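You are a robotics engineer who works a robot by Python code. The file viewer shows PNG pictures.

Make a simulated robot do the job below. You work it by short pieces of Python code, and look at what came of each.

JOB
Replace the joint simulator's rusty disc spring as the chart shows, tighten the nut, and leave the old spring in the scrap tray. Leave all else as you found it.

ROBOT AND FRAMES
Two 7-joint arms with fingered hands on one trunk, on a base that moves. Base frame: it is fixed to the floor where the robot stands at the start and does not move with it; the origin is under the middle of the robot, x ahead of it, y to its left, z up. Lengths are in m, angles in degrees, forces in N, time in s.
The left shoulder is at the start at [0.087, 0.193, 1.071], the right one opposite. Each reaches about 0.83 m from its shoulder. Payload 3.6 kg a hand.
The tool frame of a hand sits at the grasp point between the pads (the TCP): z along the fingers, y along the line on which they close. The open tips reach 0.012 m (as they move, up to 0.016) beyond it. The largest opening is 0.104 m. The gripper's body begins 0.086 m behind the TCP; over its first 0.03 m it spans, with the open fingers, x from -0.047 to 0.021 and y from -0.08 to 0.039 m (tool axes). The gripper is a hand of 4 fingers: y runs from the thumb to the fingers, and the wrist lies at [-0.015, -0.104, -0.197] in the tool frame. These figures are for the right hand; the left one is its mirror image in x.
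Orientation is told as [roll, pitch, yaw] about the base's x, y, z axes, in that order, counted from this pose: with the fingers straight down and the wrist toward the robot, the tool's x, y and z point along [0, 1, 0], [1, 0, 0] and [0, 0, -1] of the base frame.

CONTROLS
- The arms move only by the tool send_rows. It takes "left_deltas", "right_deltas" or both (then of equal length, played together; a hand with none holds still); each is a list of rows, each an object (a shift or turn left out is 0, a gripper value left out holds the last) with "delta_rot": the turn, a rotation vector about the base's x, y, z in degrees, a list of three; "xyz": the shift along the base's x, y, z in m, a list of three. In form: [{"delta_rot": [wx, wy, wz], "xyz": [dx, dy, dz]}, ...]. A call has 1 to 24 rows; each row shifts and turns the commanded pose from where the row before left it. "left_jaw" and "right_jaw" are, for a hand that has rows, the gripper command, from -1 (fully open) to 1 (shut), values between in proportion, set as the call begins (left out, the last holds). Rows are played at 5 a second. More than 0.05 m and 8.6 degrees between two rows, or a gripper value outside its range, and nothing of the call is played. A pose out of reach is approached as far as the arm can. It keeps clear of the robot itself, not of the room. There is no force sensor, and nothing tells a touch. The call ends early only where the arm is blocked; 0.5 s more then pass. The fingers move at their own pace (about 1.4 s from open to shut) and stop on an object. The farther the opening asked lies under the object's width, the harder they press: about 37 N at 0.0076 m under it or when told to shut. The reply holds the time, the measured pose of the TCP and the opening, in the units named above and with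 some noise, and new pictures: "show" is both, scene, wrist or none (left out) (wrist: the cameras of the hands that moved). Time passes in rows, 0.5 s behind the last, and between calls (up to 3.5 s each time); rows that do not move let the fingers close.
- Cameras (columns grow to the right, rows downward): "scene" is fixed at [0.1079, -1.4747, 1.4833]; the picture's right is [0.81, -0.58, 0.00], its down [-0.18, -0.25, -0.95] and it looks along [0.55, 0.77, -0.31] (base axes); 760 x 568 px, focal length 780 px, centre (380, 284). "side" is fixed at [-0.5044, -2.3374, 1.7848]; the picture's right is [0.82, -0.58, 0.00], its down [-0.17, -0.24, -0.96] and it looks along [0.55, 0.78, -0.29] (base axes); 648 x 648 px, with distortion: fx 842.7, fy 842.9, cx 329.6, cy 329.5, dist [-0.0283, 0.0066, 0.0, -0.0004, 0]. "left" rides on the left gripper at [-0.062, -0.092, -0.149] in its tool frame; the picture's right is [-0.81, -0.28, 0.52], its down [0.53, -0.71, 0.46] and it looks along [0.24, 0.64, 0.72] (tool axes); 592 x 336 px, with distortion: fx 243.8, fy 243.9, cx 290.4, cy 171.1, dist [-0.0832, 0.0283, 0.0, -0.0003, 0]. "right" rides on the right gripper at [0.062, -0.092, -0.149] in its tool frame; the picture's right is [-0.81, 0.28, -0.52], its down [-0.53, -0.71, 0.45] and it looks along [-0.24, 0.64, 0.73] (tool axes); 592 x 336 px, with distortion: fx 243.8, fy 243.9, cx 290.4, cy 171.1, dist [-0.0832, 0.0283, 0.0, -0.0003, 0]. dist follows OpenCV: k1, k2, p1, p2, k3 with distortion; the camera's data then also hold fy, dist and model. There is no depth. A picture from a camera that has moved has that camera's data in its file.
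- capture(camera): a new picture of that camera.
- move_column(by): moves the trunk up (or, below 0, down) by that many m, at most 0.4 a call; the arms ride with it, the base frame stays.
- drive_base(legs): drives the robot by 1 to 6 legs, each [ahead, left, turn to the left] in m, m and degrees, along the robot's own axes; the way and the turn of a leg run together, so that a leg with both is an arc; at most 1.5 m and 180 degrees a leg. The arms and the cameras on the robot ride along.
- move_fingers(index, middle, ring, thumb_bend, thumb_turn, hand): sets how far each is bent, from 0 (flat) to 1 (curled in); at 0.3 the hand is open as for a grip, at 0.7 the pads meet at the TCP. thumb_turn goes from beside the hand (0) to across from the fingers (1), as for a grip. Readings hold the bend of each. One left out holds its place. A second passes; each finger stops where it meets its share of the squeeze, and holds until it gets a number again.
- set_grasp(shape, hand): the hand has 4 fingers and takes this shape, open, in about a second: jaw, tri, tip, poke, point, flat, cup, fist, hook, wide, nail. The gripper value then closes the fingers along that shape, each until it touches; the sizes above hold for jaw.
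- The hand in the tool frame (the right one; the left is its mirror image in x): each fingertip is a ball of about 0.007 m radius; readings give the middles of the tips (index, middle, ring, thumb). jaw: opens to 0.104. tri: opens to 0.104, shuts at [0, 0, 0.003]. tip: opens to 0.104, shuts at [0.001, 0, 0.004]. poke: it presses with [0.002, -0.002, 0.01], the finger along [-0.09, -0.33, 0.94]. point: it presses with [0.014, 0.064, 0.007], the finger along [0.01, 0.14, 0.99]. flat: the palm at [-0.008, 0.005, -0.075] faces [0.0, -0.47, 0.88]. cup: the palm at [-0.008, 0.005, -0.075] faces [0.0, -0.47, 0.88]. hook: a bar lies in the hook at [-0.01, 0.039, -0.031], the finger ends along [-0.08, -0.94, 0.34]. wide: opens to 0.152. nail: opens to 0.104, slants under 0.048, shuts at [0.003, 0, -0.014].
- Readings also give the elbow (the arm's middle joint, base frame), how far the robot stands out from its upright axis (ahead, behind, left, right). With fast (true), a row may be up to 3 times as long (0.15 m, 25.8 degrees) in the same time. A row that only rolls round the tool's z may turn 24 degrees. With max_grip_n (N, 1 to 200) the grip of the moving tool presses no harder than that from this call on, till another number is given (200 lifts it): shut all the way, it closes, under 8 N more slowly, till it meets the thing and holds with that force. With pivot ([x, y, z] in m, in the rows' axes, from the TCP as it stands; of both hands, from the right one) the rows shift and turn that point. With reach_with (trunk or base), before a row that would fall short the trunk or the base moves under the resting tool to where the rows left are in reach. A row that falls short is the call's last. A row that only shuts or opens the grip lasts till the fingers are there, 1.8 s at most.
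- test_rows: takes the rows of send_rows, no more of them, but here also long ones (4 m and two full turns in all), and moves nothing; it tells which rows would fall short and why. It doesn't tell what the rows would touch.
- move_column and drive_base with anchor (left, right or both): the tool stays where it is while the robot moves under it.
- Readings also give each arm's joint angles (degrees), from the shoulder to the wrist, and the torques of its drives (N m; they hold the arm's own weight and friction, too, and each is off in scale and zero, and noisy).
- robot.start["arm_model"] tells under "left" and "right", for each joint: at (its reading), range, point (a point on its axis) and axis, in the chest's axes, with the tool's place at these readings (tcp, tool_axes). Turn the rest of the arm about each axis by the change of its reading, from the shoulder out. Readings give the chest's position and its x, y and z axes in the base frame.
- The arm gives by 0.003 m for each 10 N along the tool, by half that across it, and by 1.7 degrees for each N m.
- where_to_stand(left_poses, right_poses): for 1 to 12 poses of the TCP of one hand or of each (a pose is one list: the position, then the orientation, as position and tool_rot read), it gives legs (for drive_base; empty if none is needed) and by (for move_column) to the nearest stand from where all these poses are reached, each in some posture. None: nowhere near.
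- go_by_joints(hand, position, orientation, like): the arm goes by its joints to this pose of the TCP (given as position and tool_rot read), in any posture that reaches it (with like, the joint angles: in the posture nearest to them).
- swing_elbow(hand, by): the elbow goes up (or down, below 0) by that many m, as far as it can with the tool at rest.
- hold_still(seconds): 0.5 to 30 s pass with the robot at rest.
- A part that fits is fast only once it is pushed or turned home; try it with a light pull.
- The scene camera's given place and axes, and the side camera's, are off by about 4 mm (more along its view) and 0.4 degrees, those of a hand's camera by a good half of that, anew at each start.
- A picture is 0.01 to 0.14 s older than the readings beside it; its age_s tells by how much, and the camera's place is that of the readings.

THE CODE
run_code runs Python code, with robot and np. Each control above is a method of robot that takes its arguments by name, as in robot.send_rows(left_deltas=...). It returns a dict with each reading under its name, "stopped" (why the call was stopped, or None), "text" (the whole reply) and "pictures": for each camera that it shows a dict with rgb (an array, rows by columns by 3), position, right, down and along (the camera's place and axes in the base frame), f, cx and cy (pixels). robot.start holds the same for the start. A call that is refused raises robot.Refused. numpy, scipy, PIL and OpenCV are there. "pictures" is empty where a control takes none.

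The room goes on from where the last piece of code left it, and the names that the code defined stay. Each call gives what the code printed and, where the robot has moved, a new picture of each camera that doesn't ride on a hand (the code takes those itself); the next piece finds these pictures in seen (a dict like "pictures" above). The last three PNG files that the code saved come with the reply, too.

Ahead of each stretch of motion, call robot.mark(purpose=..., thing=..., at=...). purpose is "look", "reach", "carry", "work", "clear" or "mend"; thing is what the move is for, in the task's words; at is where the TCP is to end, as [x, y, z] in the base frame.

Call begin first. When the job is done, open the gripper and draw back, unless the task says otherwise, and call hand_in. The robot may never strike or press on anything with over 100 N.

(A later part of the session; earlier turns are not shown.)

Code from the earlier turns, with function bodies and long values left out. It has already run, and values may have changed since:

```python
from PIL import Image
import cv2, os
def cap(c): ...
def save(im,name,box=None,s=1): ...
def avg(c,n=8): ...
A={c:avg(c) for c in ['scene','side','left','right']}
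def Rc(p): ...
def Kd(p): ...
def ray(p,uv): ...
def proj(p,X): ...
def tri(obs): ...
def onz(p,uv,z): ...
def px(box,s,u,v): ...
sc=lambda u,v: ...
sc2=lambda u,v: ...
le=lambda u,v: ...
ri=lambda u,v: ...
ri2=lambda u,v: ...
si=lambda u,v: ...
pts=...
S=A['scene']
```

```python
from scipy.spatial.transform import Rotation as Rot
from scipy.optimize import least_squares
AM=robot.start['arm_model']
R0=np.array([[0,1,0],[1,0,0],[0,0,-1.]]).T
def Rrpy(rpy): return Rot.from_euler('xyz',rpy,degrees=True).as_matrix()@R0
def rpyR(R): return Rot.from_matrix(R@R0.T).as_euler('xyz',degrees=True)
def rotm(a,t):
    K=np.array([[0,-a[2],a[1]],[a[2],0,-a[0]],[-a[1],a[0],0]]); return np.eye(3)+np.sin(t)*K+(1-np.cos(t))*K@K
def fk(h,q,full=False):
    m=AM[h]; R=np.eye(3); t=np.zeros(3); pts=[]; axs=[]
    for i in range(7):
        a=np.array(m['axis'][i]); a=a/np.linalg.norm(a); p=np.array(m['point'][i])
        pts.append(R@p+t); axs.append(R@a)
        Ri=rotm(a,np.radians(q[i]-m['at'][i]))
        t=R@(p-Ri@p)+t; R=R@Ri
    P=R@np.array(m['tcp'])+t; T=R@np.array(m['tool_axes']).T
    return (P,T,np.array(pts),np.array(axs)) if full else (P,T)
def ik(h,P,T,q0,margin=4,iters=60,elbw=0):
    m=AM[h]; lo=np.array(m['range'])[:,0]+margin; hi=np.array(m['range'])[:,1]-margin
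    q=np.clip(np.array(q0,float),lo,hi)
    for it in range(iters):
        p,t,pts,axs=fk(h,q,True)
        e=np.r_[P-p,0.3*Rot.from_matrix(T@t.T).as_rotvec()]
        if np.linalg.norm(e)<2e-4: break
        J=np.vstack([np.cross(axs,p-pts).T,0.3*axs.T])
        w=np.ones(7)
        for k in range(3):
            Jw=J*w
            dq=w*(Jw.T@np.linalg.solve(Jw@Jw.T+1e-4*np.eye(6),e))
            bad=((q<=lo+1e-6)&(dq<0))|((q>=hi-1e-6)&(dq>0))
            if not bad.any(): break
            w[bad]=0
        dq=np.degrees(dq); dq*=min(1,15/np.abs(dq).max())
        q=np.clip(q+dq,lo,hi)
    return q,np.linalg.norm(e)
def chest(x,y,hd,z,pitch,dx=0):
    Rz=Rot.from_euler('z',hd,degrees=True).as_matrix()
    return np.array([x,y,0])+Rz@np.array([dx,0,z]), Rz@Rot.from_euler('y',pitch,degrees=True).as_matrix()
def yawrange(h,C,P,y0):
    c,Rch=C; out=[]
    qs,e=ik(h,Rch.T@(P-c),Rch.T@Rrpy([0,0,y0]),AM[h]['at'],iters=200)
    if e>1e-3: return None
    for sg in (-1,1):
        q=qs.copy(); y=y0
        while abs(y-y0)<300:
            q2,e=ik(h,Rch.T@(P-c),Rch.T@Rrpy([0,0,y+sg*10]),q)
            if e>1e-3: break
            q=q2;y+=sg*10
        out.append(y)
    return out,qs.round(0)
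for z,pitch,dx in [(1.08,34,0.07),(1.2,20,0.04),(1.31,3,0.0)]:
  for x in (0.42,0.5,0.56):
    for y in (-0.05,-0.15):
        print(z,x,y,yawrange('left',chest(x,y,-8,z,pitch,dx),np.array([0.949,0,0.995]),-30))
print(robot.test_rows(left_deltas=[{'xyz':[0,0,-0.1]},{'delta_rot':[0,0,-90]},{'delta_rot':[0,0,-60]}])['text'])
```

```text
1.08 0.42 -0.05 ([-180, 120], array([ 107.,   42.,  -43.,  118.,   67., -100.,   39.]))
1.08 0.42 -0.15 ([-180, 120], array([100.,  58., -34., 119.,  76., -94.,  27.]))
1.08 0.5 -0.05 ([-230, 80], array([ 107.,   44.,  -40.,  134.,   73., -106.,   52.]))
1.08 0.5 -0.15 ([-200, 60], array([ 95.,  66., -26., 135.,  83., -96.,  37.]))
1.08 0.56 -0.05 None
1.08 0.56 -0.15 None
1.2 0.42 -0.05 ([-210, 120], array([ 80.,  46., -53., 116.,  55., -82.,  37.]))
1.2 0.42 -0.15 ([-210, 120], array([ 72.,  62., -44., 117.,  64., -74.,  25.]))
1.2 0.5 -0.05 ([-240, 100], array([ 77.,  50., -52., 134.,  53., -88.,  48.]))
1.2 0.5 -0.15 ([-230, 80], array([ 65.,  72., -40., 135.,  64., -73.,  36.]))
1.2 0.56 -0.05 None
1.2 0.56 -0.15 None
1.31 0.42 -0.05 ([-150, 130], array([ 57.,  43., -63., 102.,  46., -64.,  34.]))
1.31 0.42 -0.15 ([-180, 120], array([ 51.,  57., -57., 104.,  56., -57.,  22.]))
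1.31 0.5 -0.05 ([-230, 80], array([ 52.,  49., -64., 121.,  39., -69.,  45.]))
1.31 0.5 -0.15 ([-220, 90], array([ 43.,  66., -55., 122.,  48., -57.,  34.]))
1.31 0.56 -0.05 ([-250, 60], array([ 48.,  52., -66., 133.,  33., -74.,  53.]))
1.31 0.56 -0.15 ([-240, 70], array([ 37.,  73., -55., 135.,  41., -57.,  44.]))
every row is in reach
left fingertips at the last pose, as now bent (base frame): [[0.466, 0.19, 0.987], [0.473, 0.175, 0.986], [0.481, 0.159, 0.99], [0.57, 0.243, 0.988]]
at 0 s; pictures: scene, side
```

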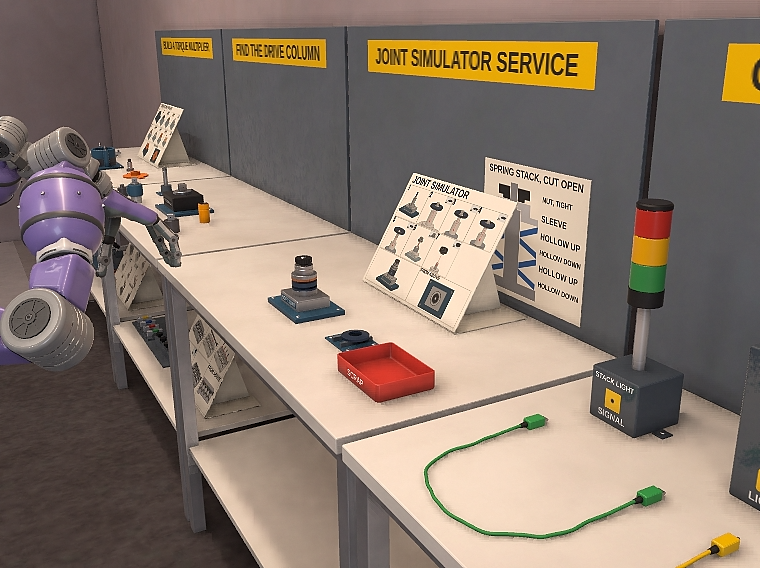

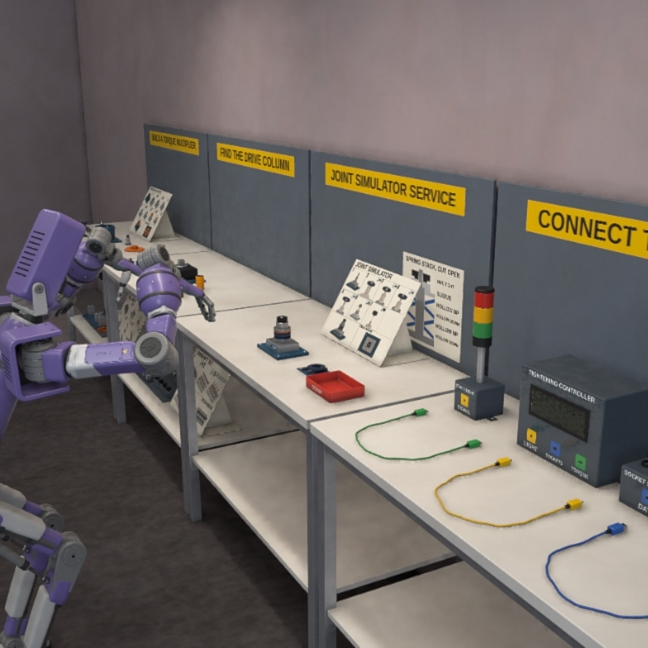

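```python
robot.mark(purpose='reach',thing="joint simulator's nut",at=[0.98,0.08,1.09])
r=robot.move_column(by=0.14,anchor='both'); print(r['text'])
r=robot.drive_base(legs=[[0.443,-0.029,-8]]); print(r['text'])
last=r
B={c:avg(c,6) for c in ['scene','side','left','right']}
save(B['left'],'l.png',None,2); save(B['right'],'r.png',None,2)
```

```text
clock: 2.7
left_position: [0.5197, 0.2133, 1.0899]
left_tool_rot: [-0.1, 0.0, 0.0]
left_width: 0.1036
left_shape: jaw
left_bend: [0.3, 0.3, 0.3, 0.3, 0.97]
left_fingertips: [[-0.0067, 0.0576, 0.0028], [0.0105, 0.0594, 0.0037], [0.0281, 0.0602, 0.0001], [0.0005, -0.0589, 0.002]]
left_joint angles: [92.5, 52.9, -45.9, 116.9, 58.2, -96.5, 48.8]
left_joint torques: [11.61, 1.89, 6.94, 1.6, -0.41, 0.39, 0.0]
left_elbow: [0.2576, 0.4292, 1.1515]
right_position: [0.5093, -0.2057, 1.1093]
right_tool_rot: [0.0, 0.0, 0.0]
right_width: 0.1036
right_shape: jaw
right_bend: [0.3, 0.3, 0.3, 0.3, 0.97]
right_fingertips: [[0.006, 0.0583, 0.0028], [-0.0116, 0.0589, 0.0038], [-0.0275, 0.0585, -0.0002], [0.0004, -0.0595, 0.0021]]
right_joint angles: [99.7, 54.4, -51.1, 118.3, -117.4, 96.8, -127.8]
right_joint torques: [13.92, 1.97, 5.84, 0.67, -0.31, -0.25, -0.05]
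right_elbow: [0.2617, -0.4344, 1.1722]
trunk travel left (down, up): [-0.44, 0.096]
robot x, y, heading: [0.0012, 0.0006, -0.1]
stands out: [0.595, 0.26, 0.506, 0.509]
chest position: [0.0428, -0.0001, 1.2156]
chest axes: [[0.9083, 0.0, -0.4182], [0.0, 1.0, 0.0], [0.4182, 0.0, 0.9083]]
clock: 5.7
left_position: [0.9763, 0.0832, 1.0903]
left_tool_rot: [-0.1, 0.0, -7.7]
left_width: 0.1036
left_shape: jaw
left_bend: [0.3, 0.3, 0.3, 0.3, 0.97]
left_fingertips: [[-0.0067, 0.0576, 0.0028], [0.0105, 0.0594, 0.0037], [0.0281, 0.0602, 0.0001], [0.0005, -0.0589, 0.002]]
left_joint angles: [92.6, 52.9, -45.9, 117.0, 58.3, -96.6, 48.8]
left_joint torques: [10.99, 1.98, 6.69, 1.42, -0.49, 0.47, -0.01]
left_elbow: [0.7482, 0.3303, 1.1478]
right_position: [0.9107, -0.3307, 1.1108]
right_tool_rot: [0.0, 0.0, -7.6]
right_width: 0.1036
right_shape: jaw
right_bend: [0.3, 0.3, 0.3, 0.3, 0.97]
right_fingertips: [[0.006, 0.0583, 0.0028], [-0.0116, 0.0589, 0.0038], [-0.0275, 0.0585, -0.0002], [0.0004, -0.0595, 0.0021]]
right_joint angles: [99.8, 54.3, -51.1, 118.3, -117.4, 96.9, -127.8]
right_joint torques: [12.97, 2.85, 5.69, 0.29, -0.34, -0.34, -0.14]
right_elbow: [0.6335, -0.5211, 1.1719]
trunk travel left (down, up): [-0.437, 0.099]
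robot x, y, heading: [0.4335, -0.0581, -7.5]
stands out: [0.595, 0.26, 0.506, 0.509]
chest position: [0.4776, -0.0644, 1.2158]
chest axes: [[0.9001, -0.121, -0.4185], [0.1332, 0.9911, 0.0], [0.4148, -0.0558, 0.9082]]
at 6 s; pictures: scene, side, l.png, r.png
```

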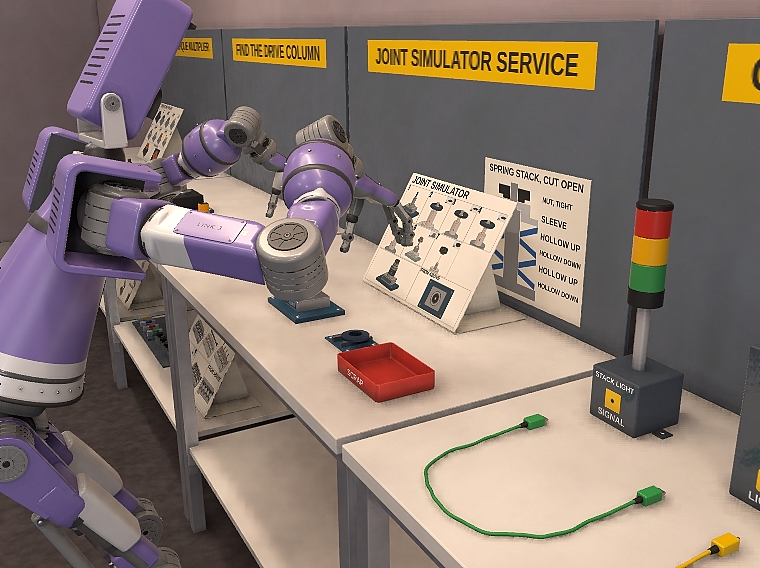

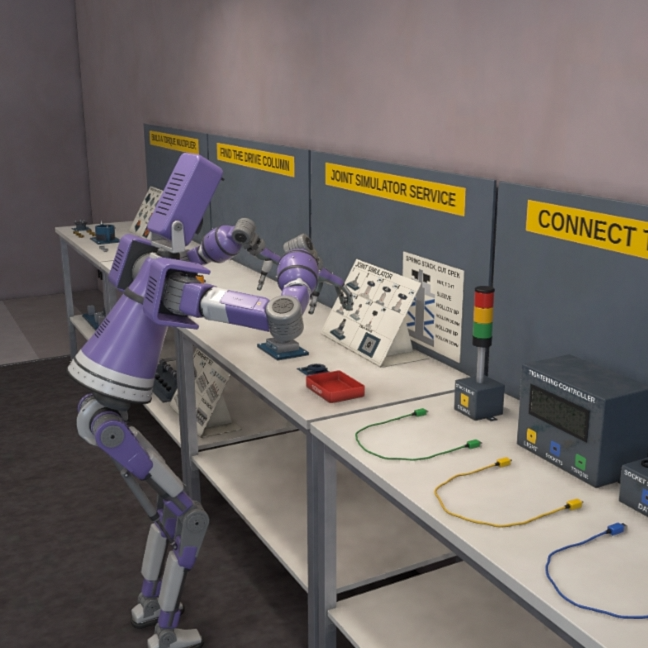

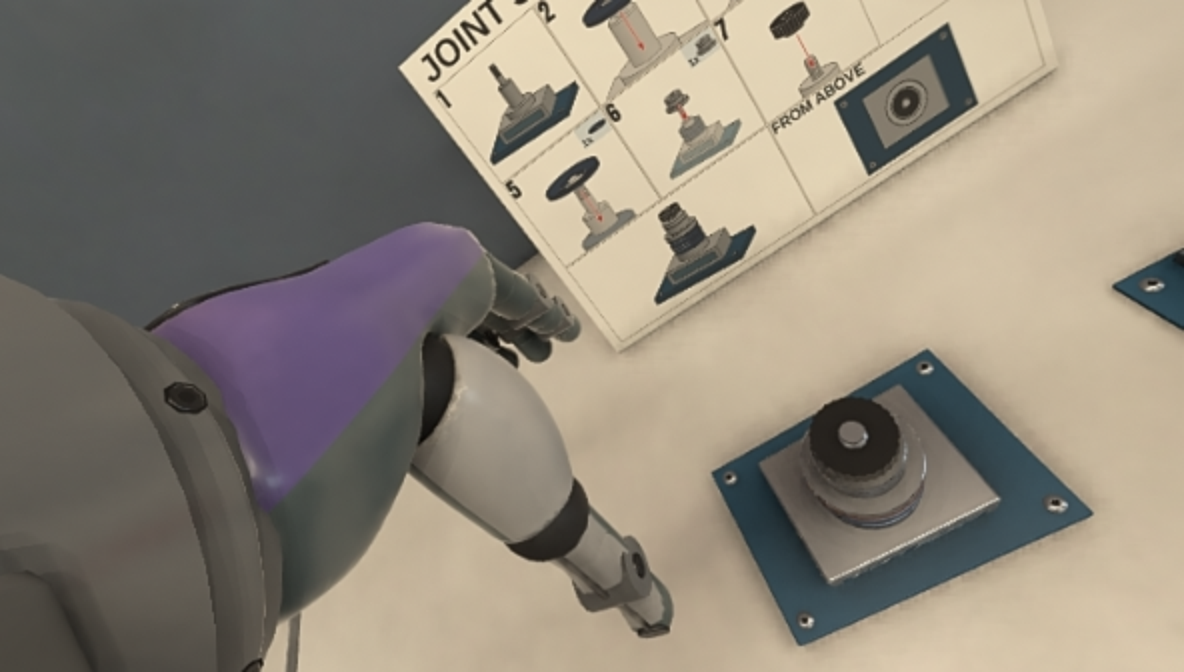

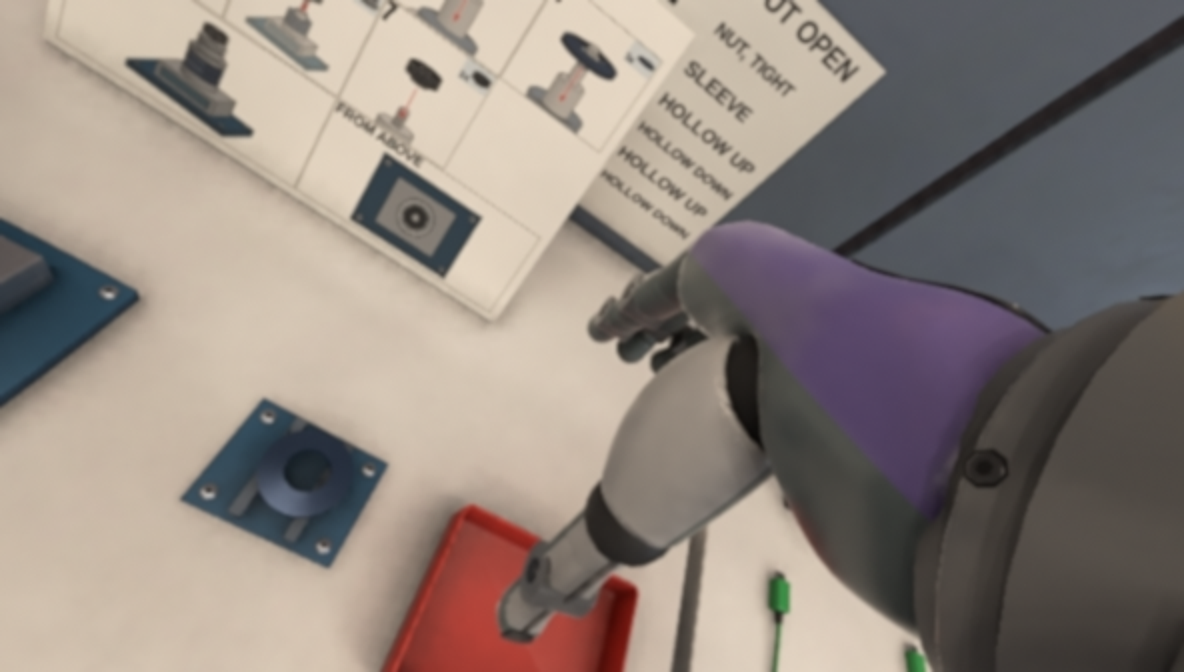

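```python
save(B['left'],'l.png',(345,165,555,330),6)
save(B['right'],'r.png',(80,190,205,295),10)
save(B['left'],'l2.png',(195,0,455,165),5)
for c in ['left','right']: print(B[c]['position'],B[c]['along'])
```

```text
[0.8777 0.0347 1.2394] [ 0.6718  0.1535 -0.7246]
[ 0.8291 -0.2572  1.2593] [ 0.6062 -0.3286 -0.7242]
at 6 s; pictures: l.png, r.png, l2.png
```

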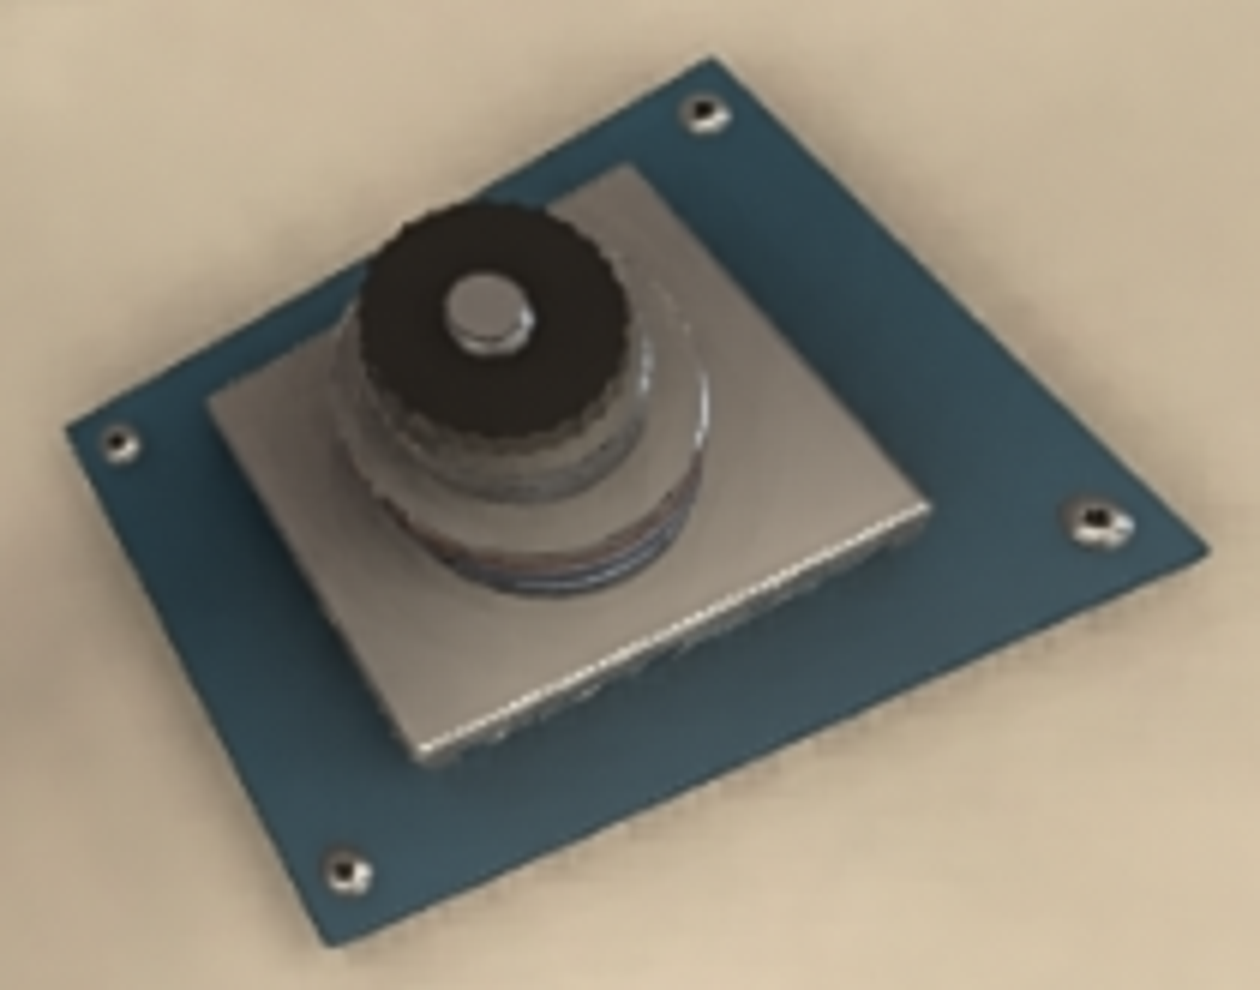

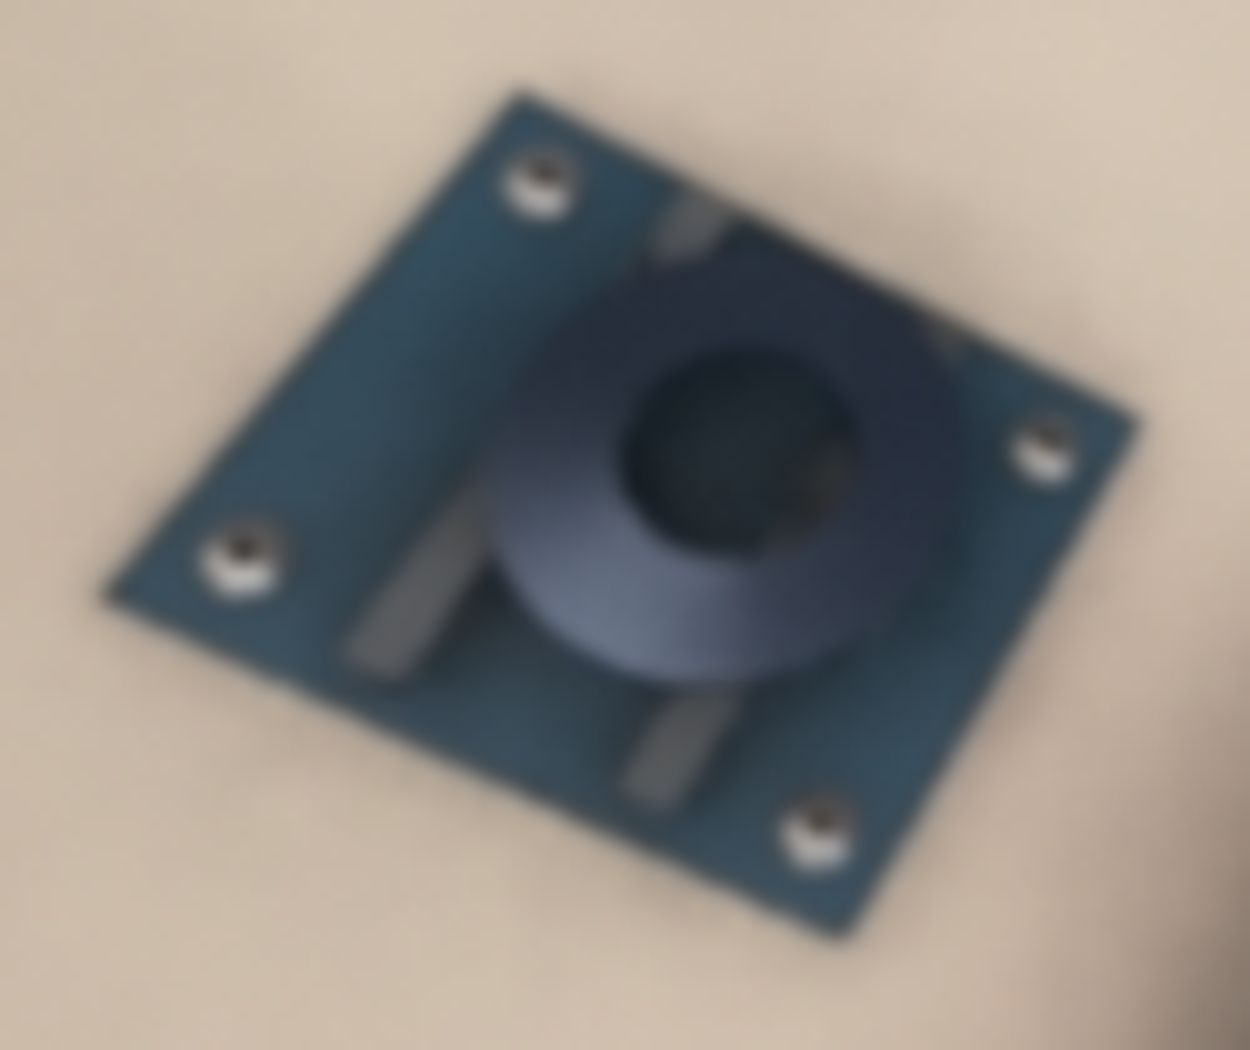

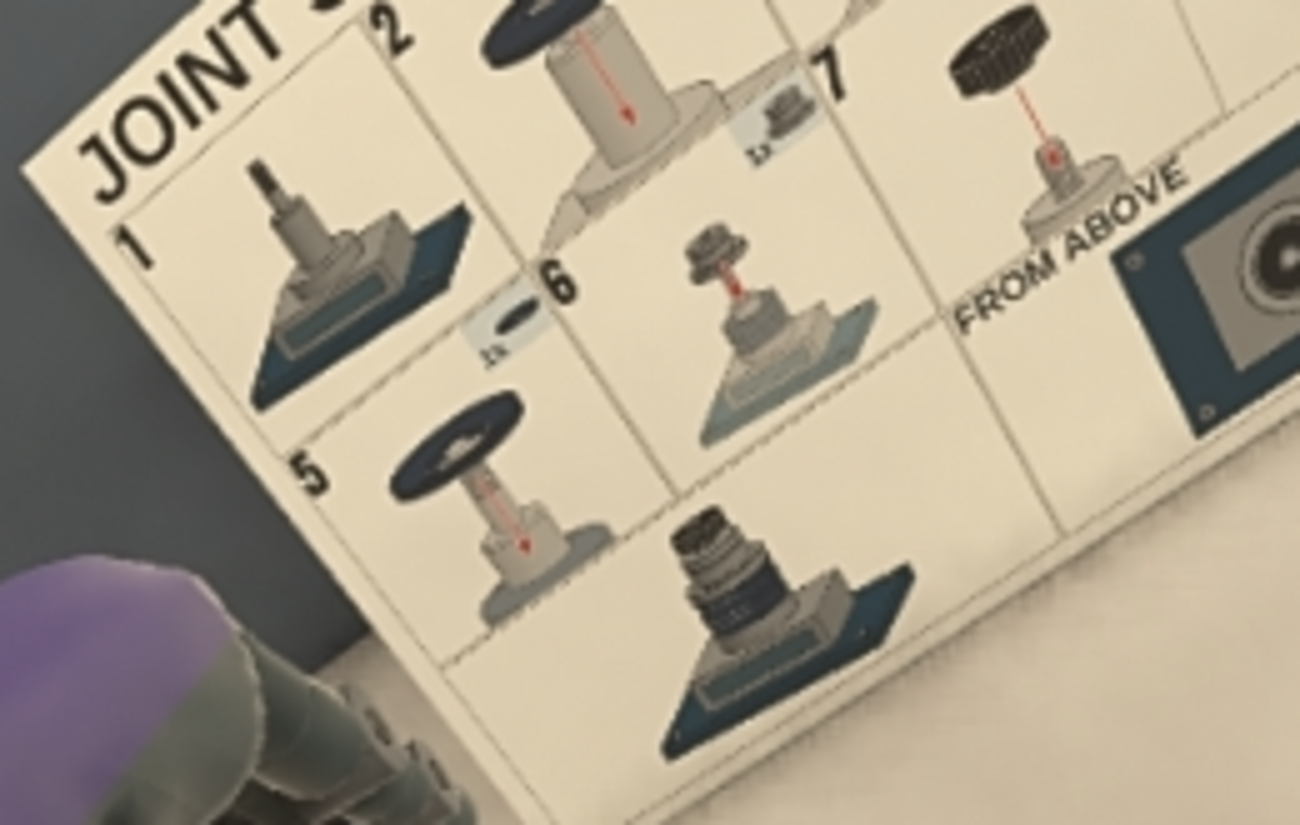

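```python
lb=lambda u,v:(B['left'],px((345,165),6,u,v))
rb=lambda u,v:(B['right'],px((80,190),10,u,v))
lb2=lambda u,v:(B['left'],px((0,0),2,u,v))
rb2=lambda u,v:(B['right'],px((0,0),2,u,v))
for c in ['scene','side','left','right']: A[c]['name']=c; B[c]['name']=c
OBS={
'snl':[sc(195,632),le(298,790),ri(170,400),si(100,393),lb(344,871)],
'snr':[sc(470,838),le(978,374),ri(745,871),si(283,505),lb(1096,517)],
'sfr':[sc(913,761),le(770,186),ri(962,710),si(545,463),lb(703,109),rb2(108,290)],
'sfl':[le(170,576),ri(452,285),lb(116,441)],
'bnr':[sc(468,685),le(806,323),ri(718,680),lb(931,507)],
'bnl':[sc(290,558),le(346,612),ri(333,366),lb(419,756)],
'bfr':[sc(824,625),le(650,174),ri(905,570),lb(629,161)],
'bfl':[le(238,446),lb(206,404)],
'stud':[sc(532,186),ri(777,103),si(320,120),lb(486,308)],
'pnr':[sc(455,880),le(1058,380),lb(1212,549)],
'pnl':[sc(140,635),ri(98,392),lb(330,951)],
'pfr':[sc(992,775),le(797,150),ri(1015,728),lb(713,56),rb2(139,295)],
'pfl':[le(120,585),ri(442,252),lb(65,431)],
'rnl':[sc2(155,219),ri2(274,445),si(505,633),rb(243,548),lb2(1152,284)],
'rnr':[sc2(325,349),ri2(664,773),rb(820,820)],
'rfr':[sc2(583,290),ri2(774,586),rb(1047,436)],
'rfl':[ri2(413,277),rb(543,172)],
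'rcnl':[sc2(95,226),ri2(185,443),rb(97,598),lb2(1112,286)],
'hole':[sc2(403,182),ri2(628,455),si(665,610),rb(738,452)],
'standL':[(A['scene'],np.array([362.3,280.5])),(A['left'],px((0,0),2,603,75)),lb2(619,350),rb2(46,38)],
'standR':[(A['scene'],np.array([455,333.])),(A['right'],px((0,0),2,677,196)),lb2(1057,68),rb2(492,319)],
}
CN=['scene','side','left','right']
CORR={c:np.zeros(6) for c in CN}
def corr(p,x=None):
    if x is None: x=CORR[p['name']]
    q=dict(p); R=Rc(p); R2=Rot.from_rotvec(x[3:]).as_matrix()@R
    q['position']=np.array(p['position'])+R.T@x[:3]; q['right'],q['down'],q['along']=R2
    return q
def ba(OBS,extra=None):
    keys=list(OBS); X0=np.array([tri(OBS[k])[0] for k in keys])
    sig={'scene':[.003,.003,.005]+[np.radians(.3)]*3,'side':[.003,.003,.005]+[np.radians(.3)]*3,'left':[.0015,.0015,.0025]+[np.radians(.2)]*3,'right':[.0015,.0015,.0025]+[np.radians(.2)]*3}
    def f(x):
        cs={c:x[6*i:6*i+6] for i,c in enumerate(CN)}; X=x[24:].reshape(-1,3); r=[]
        cache={}
        for k,Xk in zip(keys,X):
            for p,uv in OBS[k]:
                if id(p) not in cache: cache[id(p)]=corr(p,cs[p['name']])
                r+=list((proj(cache[id(p)],Xk)[0]-uv)/0.4)
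        for c in CN: r+=list(cs[c]/sig[c])
        if extra: r+=extra(dict(zip(keys,X)),cs)
        return np.array(r)
    s=least_squares(f,np.r_[np.zeros(24),X0.ravel()],loss='soft_l1',x_scale=0.001)
    cs={c:s.x[6*i:6*i+6] for i,c in enumerate(CN)}
    return dict(zip(keys,s.x[24:].reshape(-1,3))),cs,s
def ex(X,cs):
    r=[]
    for g in (['snl','snr','sfr','sfl'],['bnr','bnl','bfr','bfl'],['pnr','pnl','pfr','pfl'],['rnl','rnr','rfr','rfl']):
        z=np.array([X[k][2] for k in g]); r+=list((z-z.mean())/0.0003)
    r+=list((np.mean([X[k][:2] for k in ['snl','snr','sfr','sfl']],0)-X['stud'][:2])/0.0003)
    return r
X,cs,s=ba(OBS,ex); CORR=cs
for k in X: print(k,X[k].round(4),[tuple(np.round(proj(corr(p),X[k])[0]-uv,1)) for p,uv in OBS[k]])
for c in cs: print(c,(cs[c][:3]*1000).round(1),np.degrees(cs[c][3:]).round(2))
```

```text
snl [0.9071 0.0785 0.8936] [(np.float64(0.4), np.float64(-0.2)), (np.float64(-0.2), np.float64(0.5)), (np.float64(0.2), np.float64(-0.2)), (np.float64(0.1), np.float64(-0.3)), (np.float64(0.1), np.float64(0.1))]
snr [ 0.8889 -0.0687  0.8938] [(np.float64(-0.1), np.float64(0.1)), (np.float64(0.1), np.float64(0.2)), (np.float64(0.3), np.float64(-0.1)), (np.float64(-0.2), np.float64(0.5)), (np.float64(-0.1), np.float64(-0.0))]
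sfr [ 0.9868 -0.081   0.8937] [(np.float64(0.3), np.float64(-0.1)), (np.float64(-0.1), np.float64(-0.0)), (np.float64(0.6), np.float64(-0.0)), (np.float64(0.1), np.float64(0.4)), (np.float64(-0.4), np.float64(-0.1)), (np.float64(-0.3), np.float64(1.9))]
sfl [1.0049 0.0665 0.8936] [(np.float64(-0.2), np.float64(-0.0)), (np.float64(0.6), np.float64(-0.1)), (np.float64(-0.1), np.float64(0.2))]
bnr [ 0.9018 -0.0451  0.9174] [(np.float64(-0.5), np.float64(-0.2)), (np.float64(-0.0), np.float64(0.2)), (np.float64(0.0), np.float64(0.7)), (np.float64(-0.1), np.float64(-0.2))]
bnl [0.9141 0.0519 0.9173] [(np.float64(-0.5), np.float64(-0.7)), (np.float64(0.2), np.float64(-0.0)), (np.float64(0.0), np.float64(0.3)), (np.float64(-0.2), np.float64(-0.1))]
bfr [ 0.9797 -0.0554  0.9174] [(np.float64(-0.5), np.float64(-0.0)), (np.float64(0.1), np.float64(-0.1)), (np.float64(0.1), np.float64(0.3)), (np.float64(-0.2), np.float64(-0.1))]
bfl [0.9911 0.0432 0.9174] [(np.float64(-0.3), np.float64(0.1)), (np.float64(0.1), np.float64(-0.1))]
stud [ 9.4710e-01 -1.0000e-03  1.0035e+00] [(np.float64(0.2), np.float64(0.2)), (np.float64(0.8), np.float64(-0.1)), (np.float64(-0.5), np.float64(-0.1)), (np.float64(0.2), np.float64(0.1))]
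pnr [ 0.877 -0.078  0.891] [(np.float64(-1.3), np.float64(-0.2)), (np.float64(0.2), np.float64(-0.0)), (np.float64(-0.1), np.float64(-0.2))]
pnl [0.8976 0.0898 0.8911] [(np.float64(-0.3), np.float64(0.1)), (np.float64(-0.4), np.float64(-0.1)), (np.float64(0.1), np.float64(-0.3))]
pfr [ 0.9959 -0.0932  0.891 ] [(np.float64(-0.5), np.float64(0.4)), (np.float64(0.2), np.float64(-0.1)), (np.float64(0.5), np.float64(0.5)), (np.float64(-0.1), np.float64(-0.6)), (np.float64(-0.4), np.float64(-0.2))]
pfl [1.0155 0.0755 0.8912] [(np.float64(0.2), np.float64(0.5)), (np.float64(0.2), np.float64(0.2)), (np.float64(-0.2), np.float64(0.0))]
rnl [ 0.9178 -0.1839  0.8812] [(np.float64(6.6), np.float64(-2.5)), (np.float64(-1.8), np.float64(-7.4)), (np.float64(4.0), np.float64(-1.0)), (np.float64(0.1), np.float64(-18.3)), (np.float64(16.0), np.float64(29.9))]
rnr [ 0.8871 -0.2737  0.8816] [(np.float64(0.8), np.float64(1.1)), (np.float64(-0.3), np.float64(-0.2)), (np.float64(-0.1), np.float64(0.1))]
rfr [ 0.9453 -0.2806  0.8816] [(np.float64(0.9), np.float64(1.6)), (np.float64(-0.1), np.float64(-0.3)), (np.float64(-0.2), np.float64(0.2))]
rfl [ 0.9554 -0.203   0.8815] [(np.float64(-0.1), np.float64(-0.3)), (np.float64(0.1), np.float64(0.1))]
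rcnl [ 0.9265 -0.1592  0.8637] [(np.float64(10.0), np.float64(0.1)), (np.float64(-6.4), np.float64(-10.4)), (np.float64(0.2), np.float64(-32.2)), (np.float64(0.6), np.float64(43.6))]
hole [ 0.9235 -0.244   0.9013] [(np.float64(-0.2), np.float64(0.2)), (np.float64(0.3), np.float64(-0.3)), (np.float64(-0.1), np.float64(0.1)), (np.float64(0.0), np.float64(-0.1))]
standL [1.1674 0.0828 0.8851] [(np.float64(0.8), np.float64(-0.2)), (np.float64(0.2), np.float64(-0.2)), (np.float64(-0.6), np.float64(-0.1)), (np.float64(-0.3), np.float64(1.1))]
standR [ 1.1128 -0.3308  0.8859] [(np.float64(-2.1), np.float64(-0.2)), (np.float64(-0.7), np.float64(1.3)), (np.float64(-2.0), np.float64(-0.5)), (np.float64(0.6), np.float64(1.9))]
scene [  1.4   3.2 -10.2] [-0.11 -0.   -0.07]
side [-0.1 -0.1 -0.6] [-0.05  0.1   0.09]
left [-0.3 -0.  -1.6] [ 0.18 -0.23 -0.13]
right [-0.3 -0.2  0.3] [ 0.1  -0.01 -0.19]
at 6 s; pictures: none, as the robot has not moved
```

```python
np.set_printoptions(suppress=True,linewidth=170,legacy='1.25')
OBS['rnl']=OBS['rnl'][:-1]; OBS['rfl'].append(lb2(1152,284)); del OBS['rcnl']; del OBS['standL']; del OBS['standR']
X,cs,s=ba(OBS,ex); CORR=cs
for k in X: print(k,X[k].round(4),[tuple(np.round(proj(corr(p),X[k])[0]-uv,1)) for p,uv in OBS[k]])
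for c in cs: print(c,(cs[c][:3]*1000).round(1),np.degrees(cs[c][3:]).round(2))
def circ(c,r,n=(0,0,1),N=72):
    n=np.array(n,float); n/=np.linalg.norm(n); a=np.cross(n,[1,0.1,0.2]); a/=np.linalg.norm(a); b=np.cross(n,a)
    t=np.linspace(0,2*np.pi,N); return np.array(c)+r*(np.outer(np.cos(t),a)+np.outer(np.sin(t),b))
def over(p,name,box,s,curves=(),pts=(),gamma=1.0):
    im=255*(np.clip(p['rgb'],0,255)/255.)**gamma
    I=Image.fromarray(im.astype('uint8')).crop(box); I=np.array(I.resize((int(I.width*s),int(I.height*s)),Image.BICUBIC))
    q=corr(p); cols=[(255,0,0),(0,255,0),(0,255,255),(255,255,0),(255,0,255),(255,255,255)]
    for i,cv in enumerate(curves):
        uv=(proj(q,cv)+0.5-np.array(box[:2]))*s
        for u in uv: cv2.circle(I,(int(u[0]),int(u[1])),1,cols[i%6],-1)
    for i,X_ in enumerate(pts):
        u=(proj(q,X_)[0]+0.5-np.array(box[:2]))*s; cv2.drawMarker(I,(int(u[0]),int(u[1])),cols[i%6],cv2.MARKER_CROSS,14,1)
    if name: Image.fromarray(I).save(name)
    return I
ST=X['stud'].copy()
def C(z,r): return circ([ST[0],ST[1],z],r)
cur=[C(1.000,0.019),C(0.988,0.019),C(0.981,0.021),C(0.964,0.029),C(0.9575,0.028),C(0.952,0.028)]
over(A['scene'],'a.png',(280,245,330,305),20,cur,gamma=0.7)
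over(B['left'],'l.png',(390,190,470,270),14,cur,gamma=0.7)
over(A['left'],'l2.png',(325,0,380,50),20,cur,gamma=0.7)
```

```text
snl [0.9096 0.0794 0.8928] [(0.7, -0.1), (-0.1, 0.3), (0.4, -0.3), (0.4, -0.3), (0.1, 0.3)]
snr [ 0.8915 -0.0676  0.8929] [(0.3, 0.1), (0.0, 0.0), (-0.1, -0.5), (0.0, 0.4), (0.0, 0.1)]
sfr [ 0.9885 -0.0795  0.893 ] [(0.3, -0.3), (-0.0, 0.1), (-0.1, -0.2), (0.1, 0.2), (-0.1, 0.4), (0.1, 0.3)]
sfl [1.0073 0.0673 0.8928] [(-0.1, -0.1), (0.6, -0.0), (-0.1, 0.2)]
bnr [ 0.9044 -0.044   0.9164] [(-0.2, -0.1), (-0.0, 0.1), (-0.3, 0.5), (-0.0, -0.2)]
bnl [0.9166 0.0528 0.9163] [(-0.3, -0.6), (0.3, -0.1), (0.1, 0.3), (-0.2, 0.0)]
bfr [ 0.9821 -0.0545  0.9163] [(-0.2, -0.1), (0.2, -0.2), (-0.3, 0.2), (-0.1, -0.1)]
bfl [0.9936 0.0441 0.9163] [(-0.2, 0.1), (0.1, -0.1)]
stud [ 0.9493 -0.      1.0028] [(0.2, 0.0), (0.5, 0.1), (-0.3, -0.2), (0.1, 0.1)]
pnr [ 0.8797 -0.0768  0.8902] [(-0.9, -0.2), (0.1, -0.2), (-0.1, -0.1)]
pnl [0.9002 0.0906 0.8903] [(-0.1, 0.2), (-0.1, -0.2), (0.1, -0.1)]
pfr [ 0.9978 -0.0917  0.8902] [(-0.4, 0.3), (0.2, 0.0), (-0.2, 0.3), (0.1, -0.2), (-0.0, -1.9)]
pfl [1.0179 0.0763 0.8903] [(0.4, 0.4), (0.2, 0.3), (-0.3, 0.0)]
rnl [ 0.8949 -0.1965  0.8849] [(0.3, 0.1), (-0.1, -0.3), (0.1, 0.1), (-0.1, 0.2)]
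rnr [ 0.8853 -0.2745  0.8848] [(0.2, -0.0), (-0.1, -0.3), (0.0, 0.2)]
rfr [ 0.9434 -0.2812  0.8849] [(0.3, 0.3), (0.1, -0.4), (-0.2, 0.2)]
rfl [ 0.9528 -0.2037  0.8848] [(0.0, -0.4), (-0.2, 0.3), (-0.0, -0.5)]
hole [ 0.9226 -0.2448  0.9018] [(-0.4, 0.2), (-0.0, 0.1), (-0.3, -0.1), (0.2, -0.2)]
scene [ 0.9  1.4 -3.5] [-0.02 -0.04 -0.31]
side [-0.5  0.1 -0. ] [-0.04  0.08 -0.02]
left [-0.6  0.1  1.4] [ 0.09 -0.15 -0.12]
right [ 0.3  0.5 -1.9] [ 0.07 -0.09 -0.12]
at 6 s; pictures: a.png, l.png, l2.png
```

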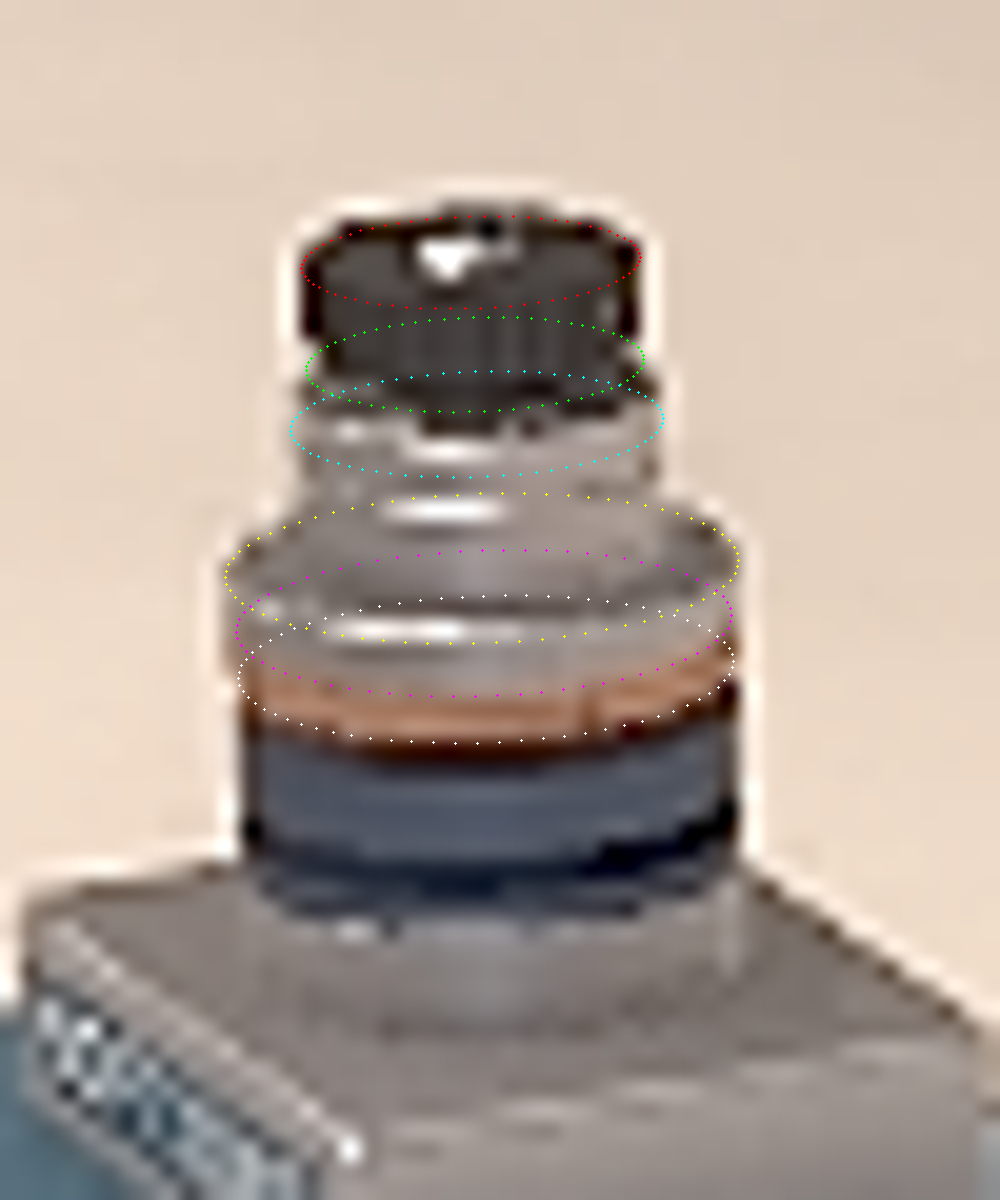

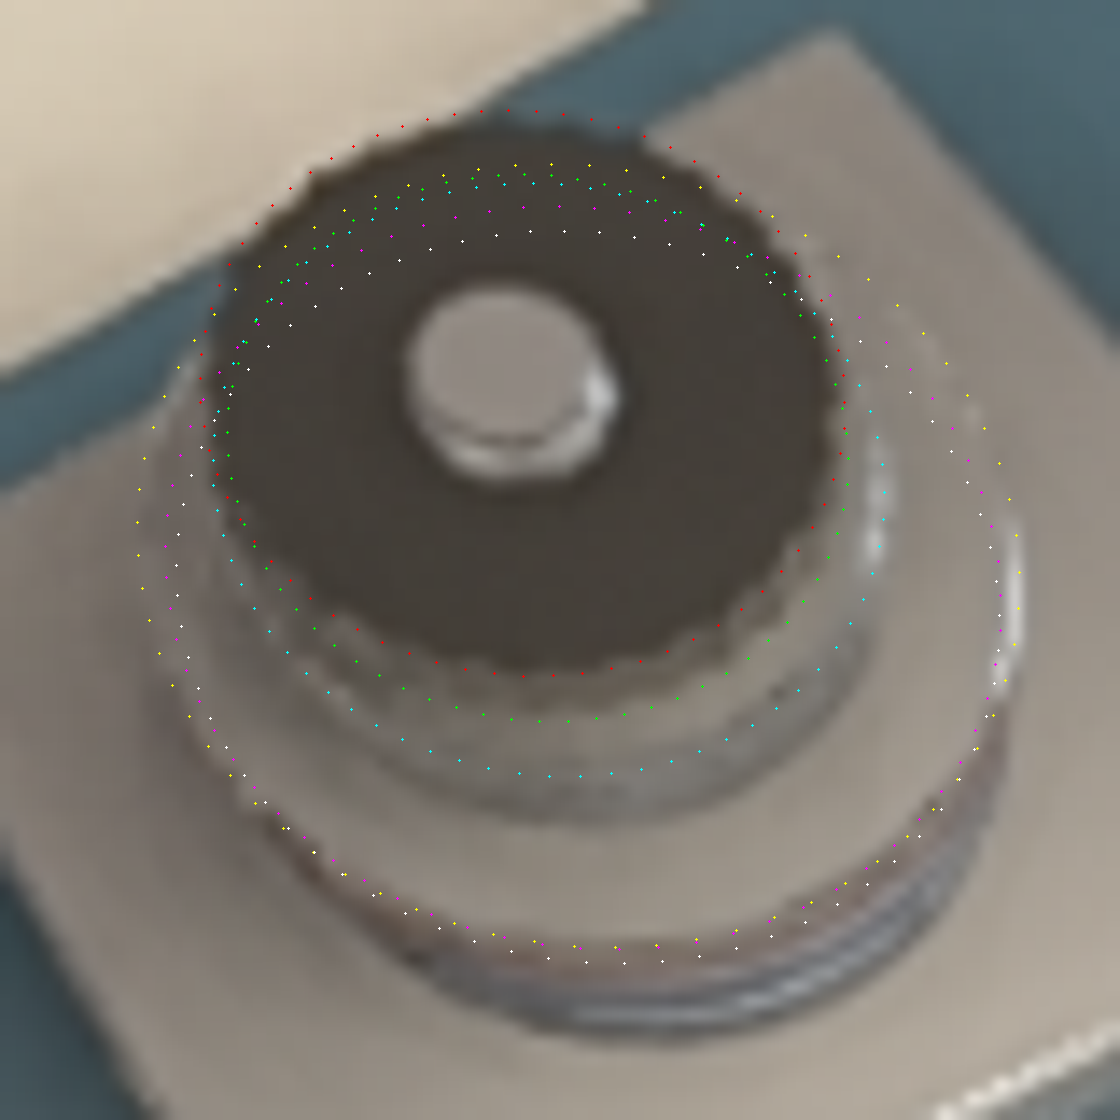

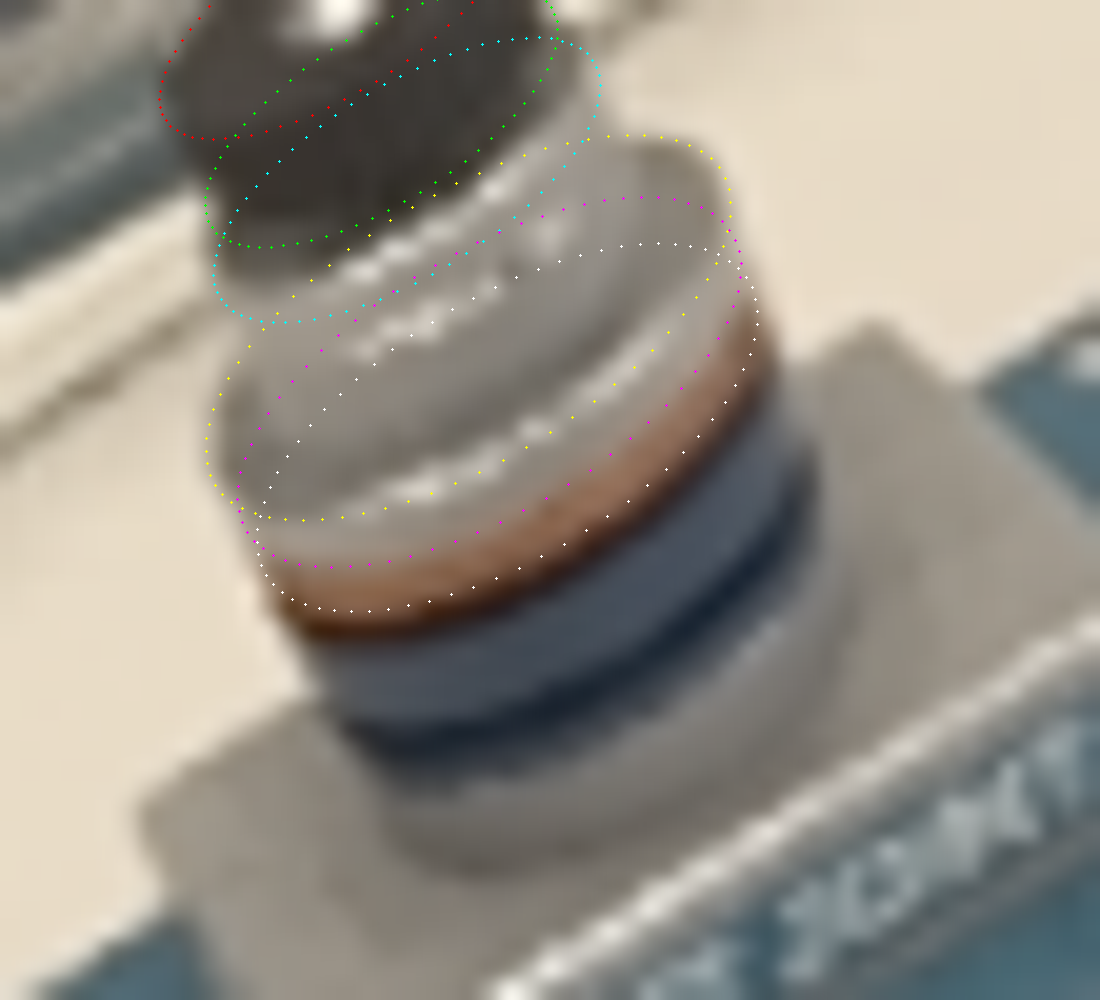

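```python
from scipy.spatial.transform import Slerp
for i in range(3):
    r=robot.capture(camera='left'); print(list(r.keys()), r['pictures']['left']['position'])
CMD={h:[np.array(last[h+'_position']),Rrpy(last[h+'_tool_rot'])] for h in ('left','right')}
def g_of(w): return float(np.clip(1-2*w/0.104,-1,1))
def rows_from(h,poses,start=None):
    P,R=start or CMD[h]; rows=[]
    for p,r_ in poses:
        rows.append({'xyz':[float(v) for v in p-P],'delta_rot':[float(v) for v in Rot.from_matrix(r_@R.T).as_rotvec(degrees=True)]}); P,R=p,r_
    return rows
def seg(a,b,n,ease=False):
    rv=Rot.from_matrix(b[1]@a[1].T).as_rotvec(); out=[]
    for i in range(1,n+1):
        t=i/n
        if ease: t=0.5*t+0.5*(t*t*(3-2*t))
        out.append([np.array(a[0])+(np.array(b[0])-np.array(a[0]))*t,Rot.from_rotvec(rv*t).as_matrix()@a[1]])
    return out
def pose(p,yaw,roll=0,pitch=0): return [np.array(p,float),Rrpy([roll,pitch,yaw])]
def show(r,hs=('left','right')):
    print('t',r['clock'],'stopped',r['stopped'])
    for h in hs:
        print(h,r[h+'_position'],r[h+'_tool_rot'],'w',r[h+'_width'],'| err mm',((np.array(r[h+'_position'])-CMD[h][0])*1000).round(1),'deg',Rot.from_matrix(Rrpy(r[h+'_tool_rot'])@CMD[h][1].T).as_rotvec(degrees=True).round(1))
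        print('   tips',r[h+'_fingertips'],'bend',r[h+'_bend']); print('   q',r[h+'_joint angles'],'tau',r[h+'_joint torques'],'elb',r[h+'_elbow'])
LOG=[]
def play(left=None,right=None,lj=None,rj=None,quiet=False,**kw):
    global last
    n=max(len(left or []),len(right or [])); a={}
    P_={'left':left,'right':right}
    for h,j in (('left',lj),('right',rj)):
        if P_[h] is None and j is not None: P_[h]=[CMD[h]]
        if P_[h] is not None:
            P_[h]=list(P_[h])+[P_[h][-1]]*(max(n,1)-len(P_[h]))
            a[h+'_deltas']=rows_from(h,P_[h])
            if j is not None: a[h+'_jaw']=j
    r=robot.send_rows(**a,**kw); last=r; LOG.append(r)
    for h in P_:
        if P_[h] is not None: CMD[h]=[P_[h][-1][0].copy(),P_[h][-1][1].copy()]
    if not quiet or r['stopped']: show(r,[h for h in P_ if P_[h] is not None])
    extra=[l for l in r['text'].split('\n') if ':' not in l[:34] or l.split(':')[0] not in r]
    if r['stopped'] or extra: print('NOTE',r['stopped'],extra)
    return r
def test(left=None,right=None):
    a={}
    if left: a['left_deltas']=rows_from('left',left)
    if right: a['right_deltas']=rows_from('right',right)
    t=robot.test_rows(**a)['text']; print(t); return t
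N=[ST[0],ST[1],0.9975]
for y0,y1 in [(-150,90),(-170,100)]:
    ps=seg(CMD['left'],pose([ST[0],ST[1],1.03],y0),3)+[pose(N,y) for y in np.linspace(y0,y1,10)]+[pose(N,y) for y in np.linspace(y1,y0,10)]
    test(left=ps)
test(right=seg(CMD['right'],pose([0.91,-0.23,1.04],35),5))
```

```text
['stopped', 'text', 'taken', 'pictures'] [0.8777 0.0347 1.2394]
['stopped', 'text', 'taken', 'pictures'] [0.8777 0.0347 1.2394]
['stopped', 'text', 'taken', 'pictures'] [0.8777 0.0347 1.2394]
every row is in reach
left fingertips at the last pose, as now bent (base frame): [[0.897, -0.023, 0.994], [0.904, -0.038, 0.993], [0.912, -0.053, 0.997], [1.001, 0.031, 0.995]]
every row is in reach
left fingertips at the last pose, as now bent (base frame): [[0.892, -0.003, 0.994], [0.894, -0.02, 0.993], [0.896, -0.037, 0.997], [1.008, 0.011, 0.995]]
every row is in reach
right fingertips at the last pose, as now bent (base frame): [[0.954, -0.192, 1.037], [0.965, -0.206, 1.036], [0.975, -0.22, 1.04], [0.862, -0.264, 1.038]]
at 6 s; pictures: scene, side
```

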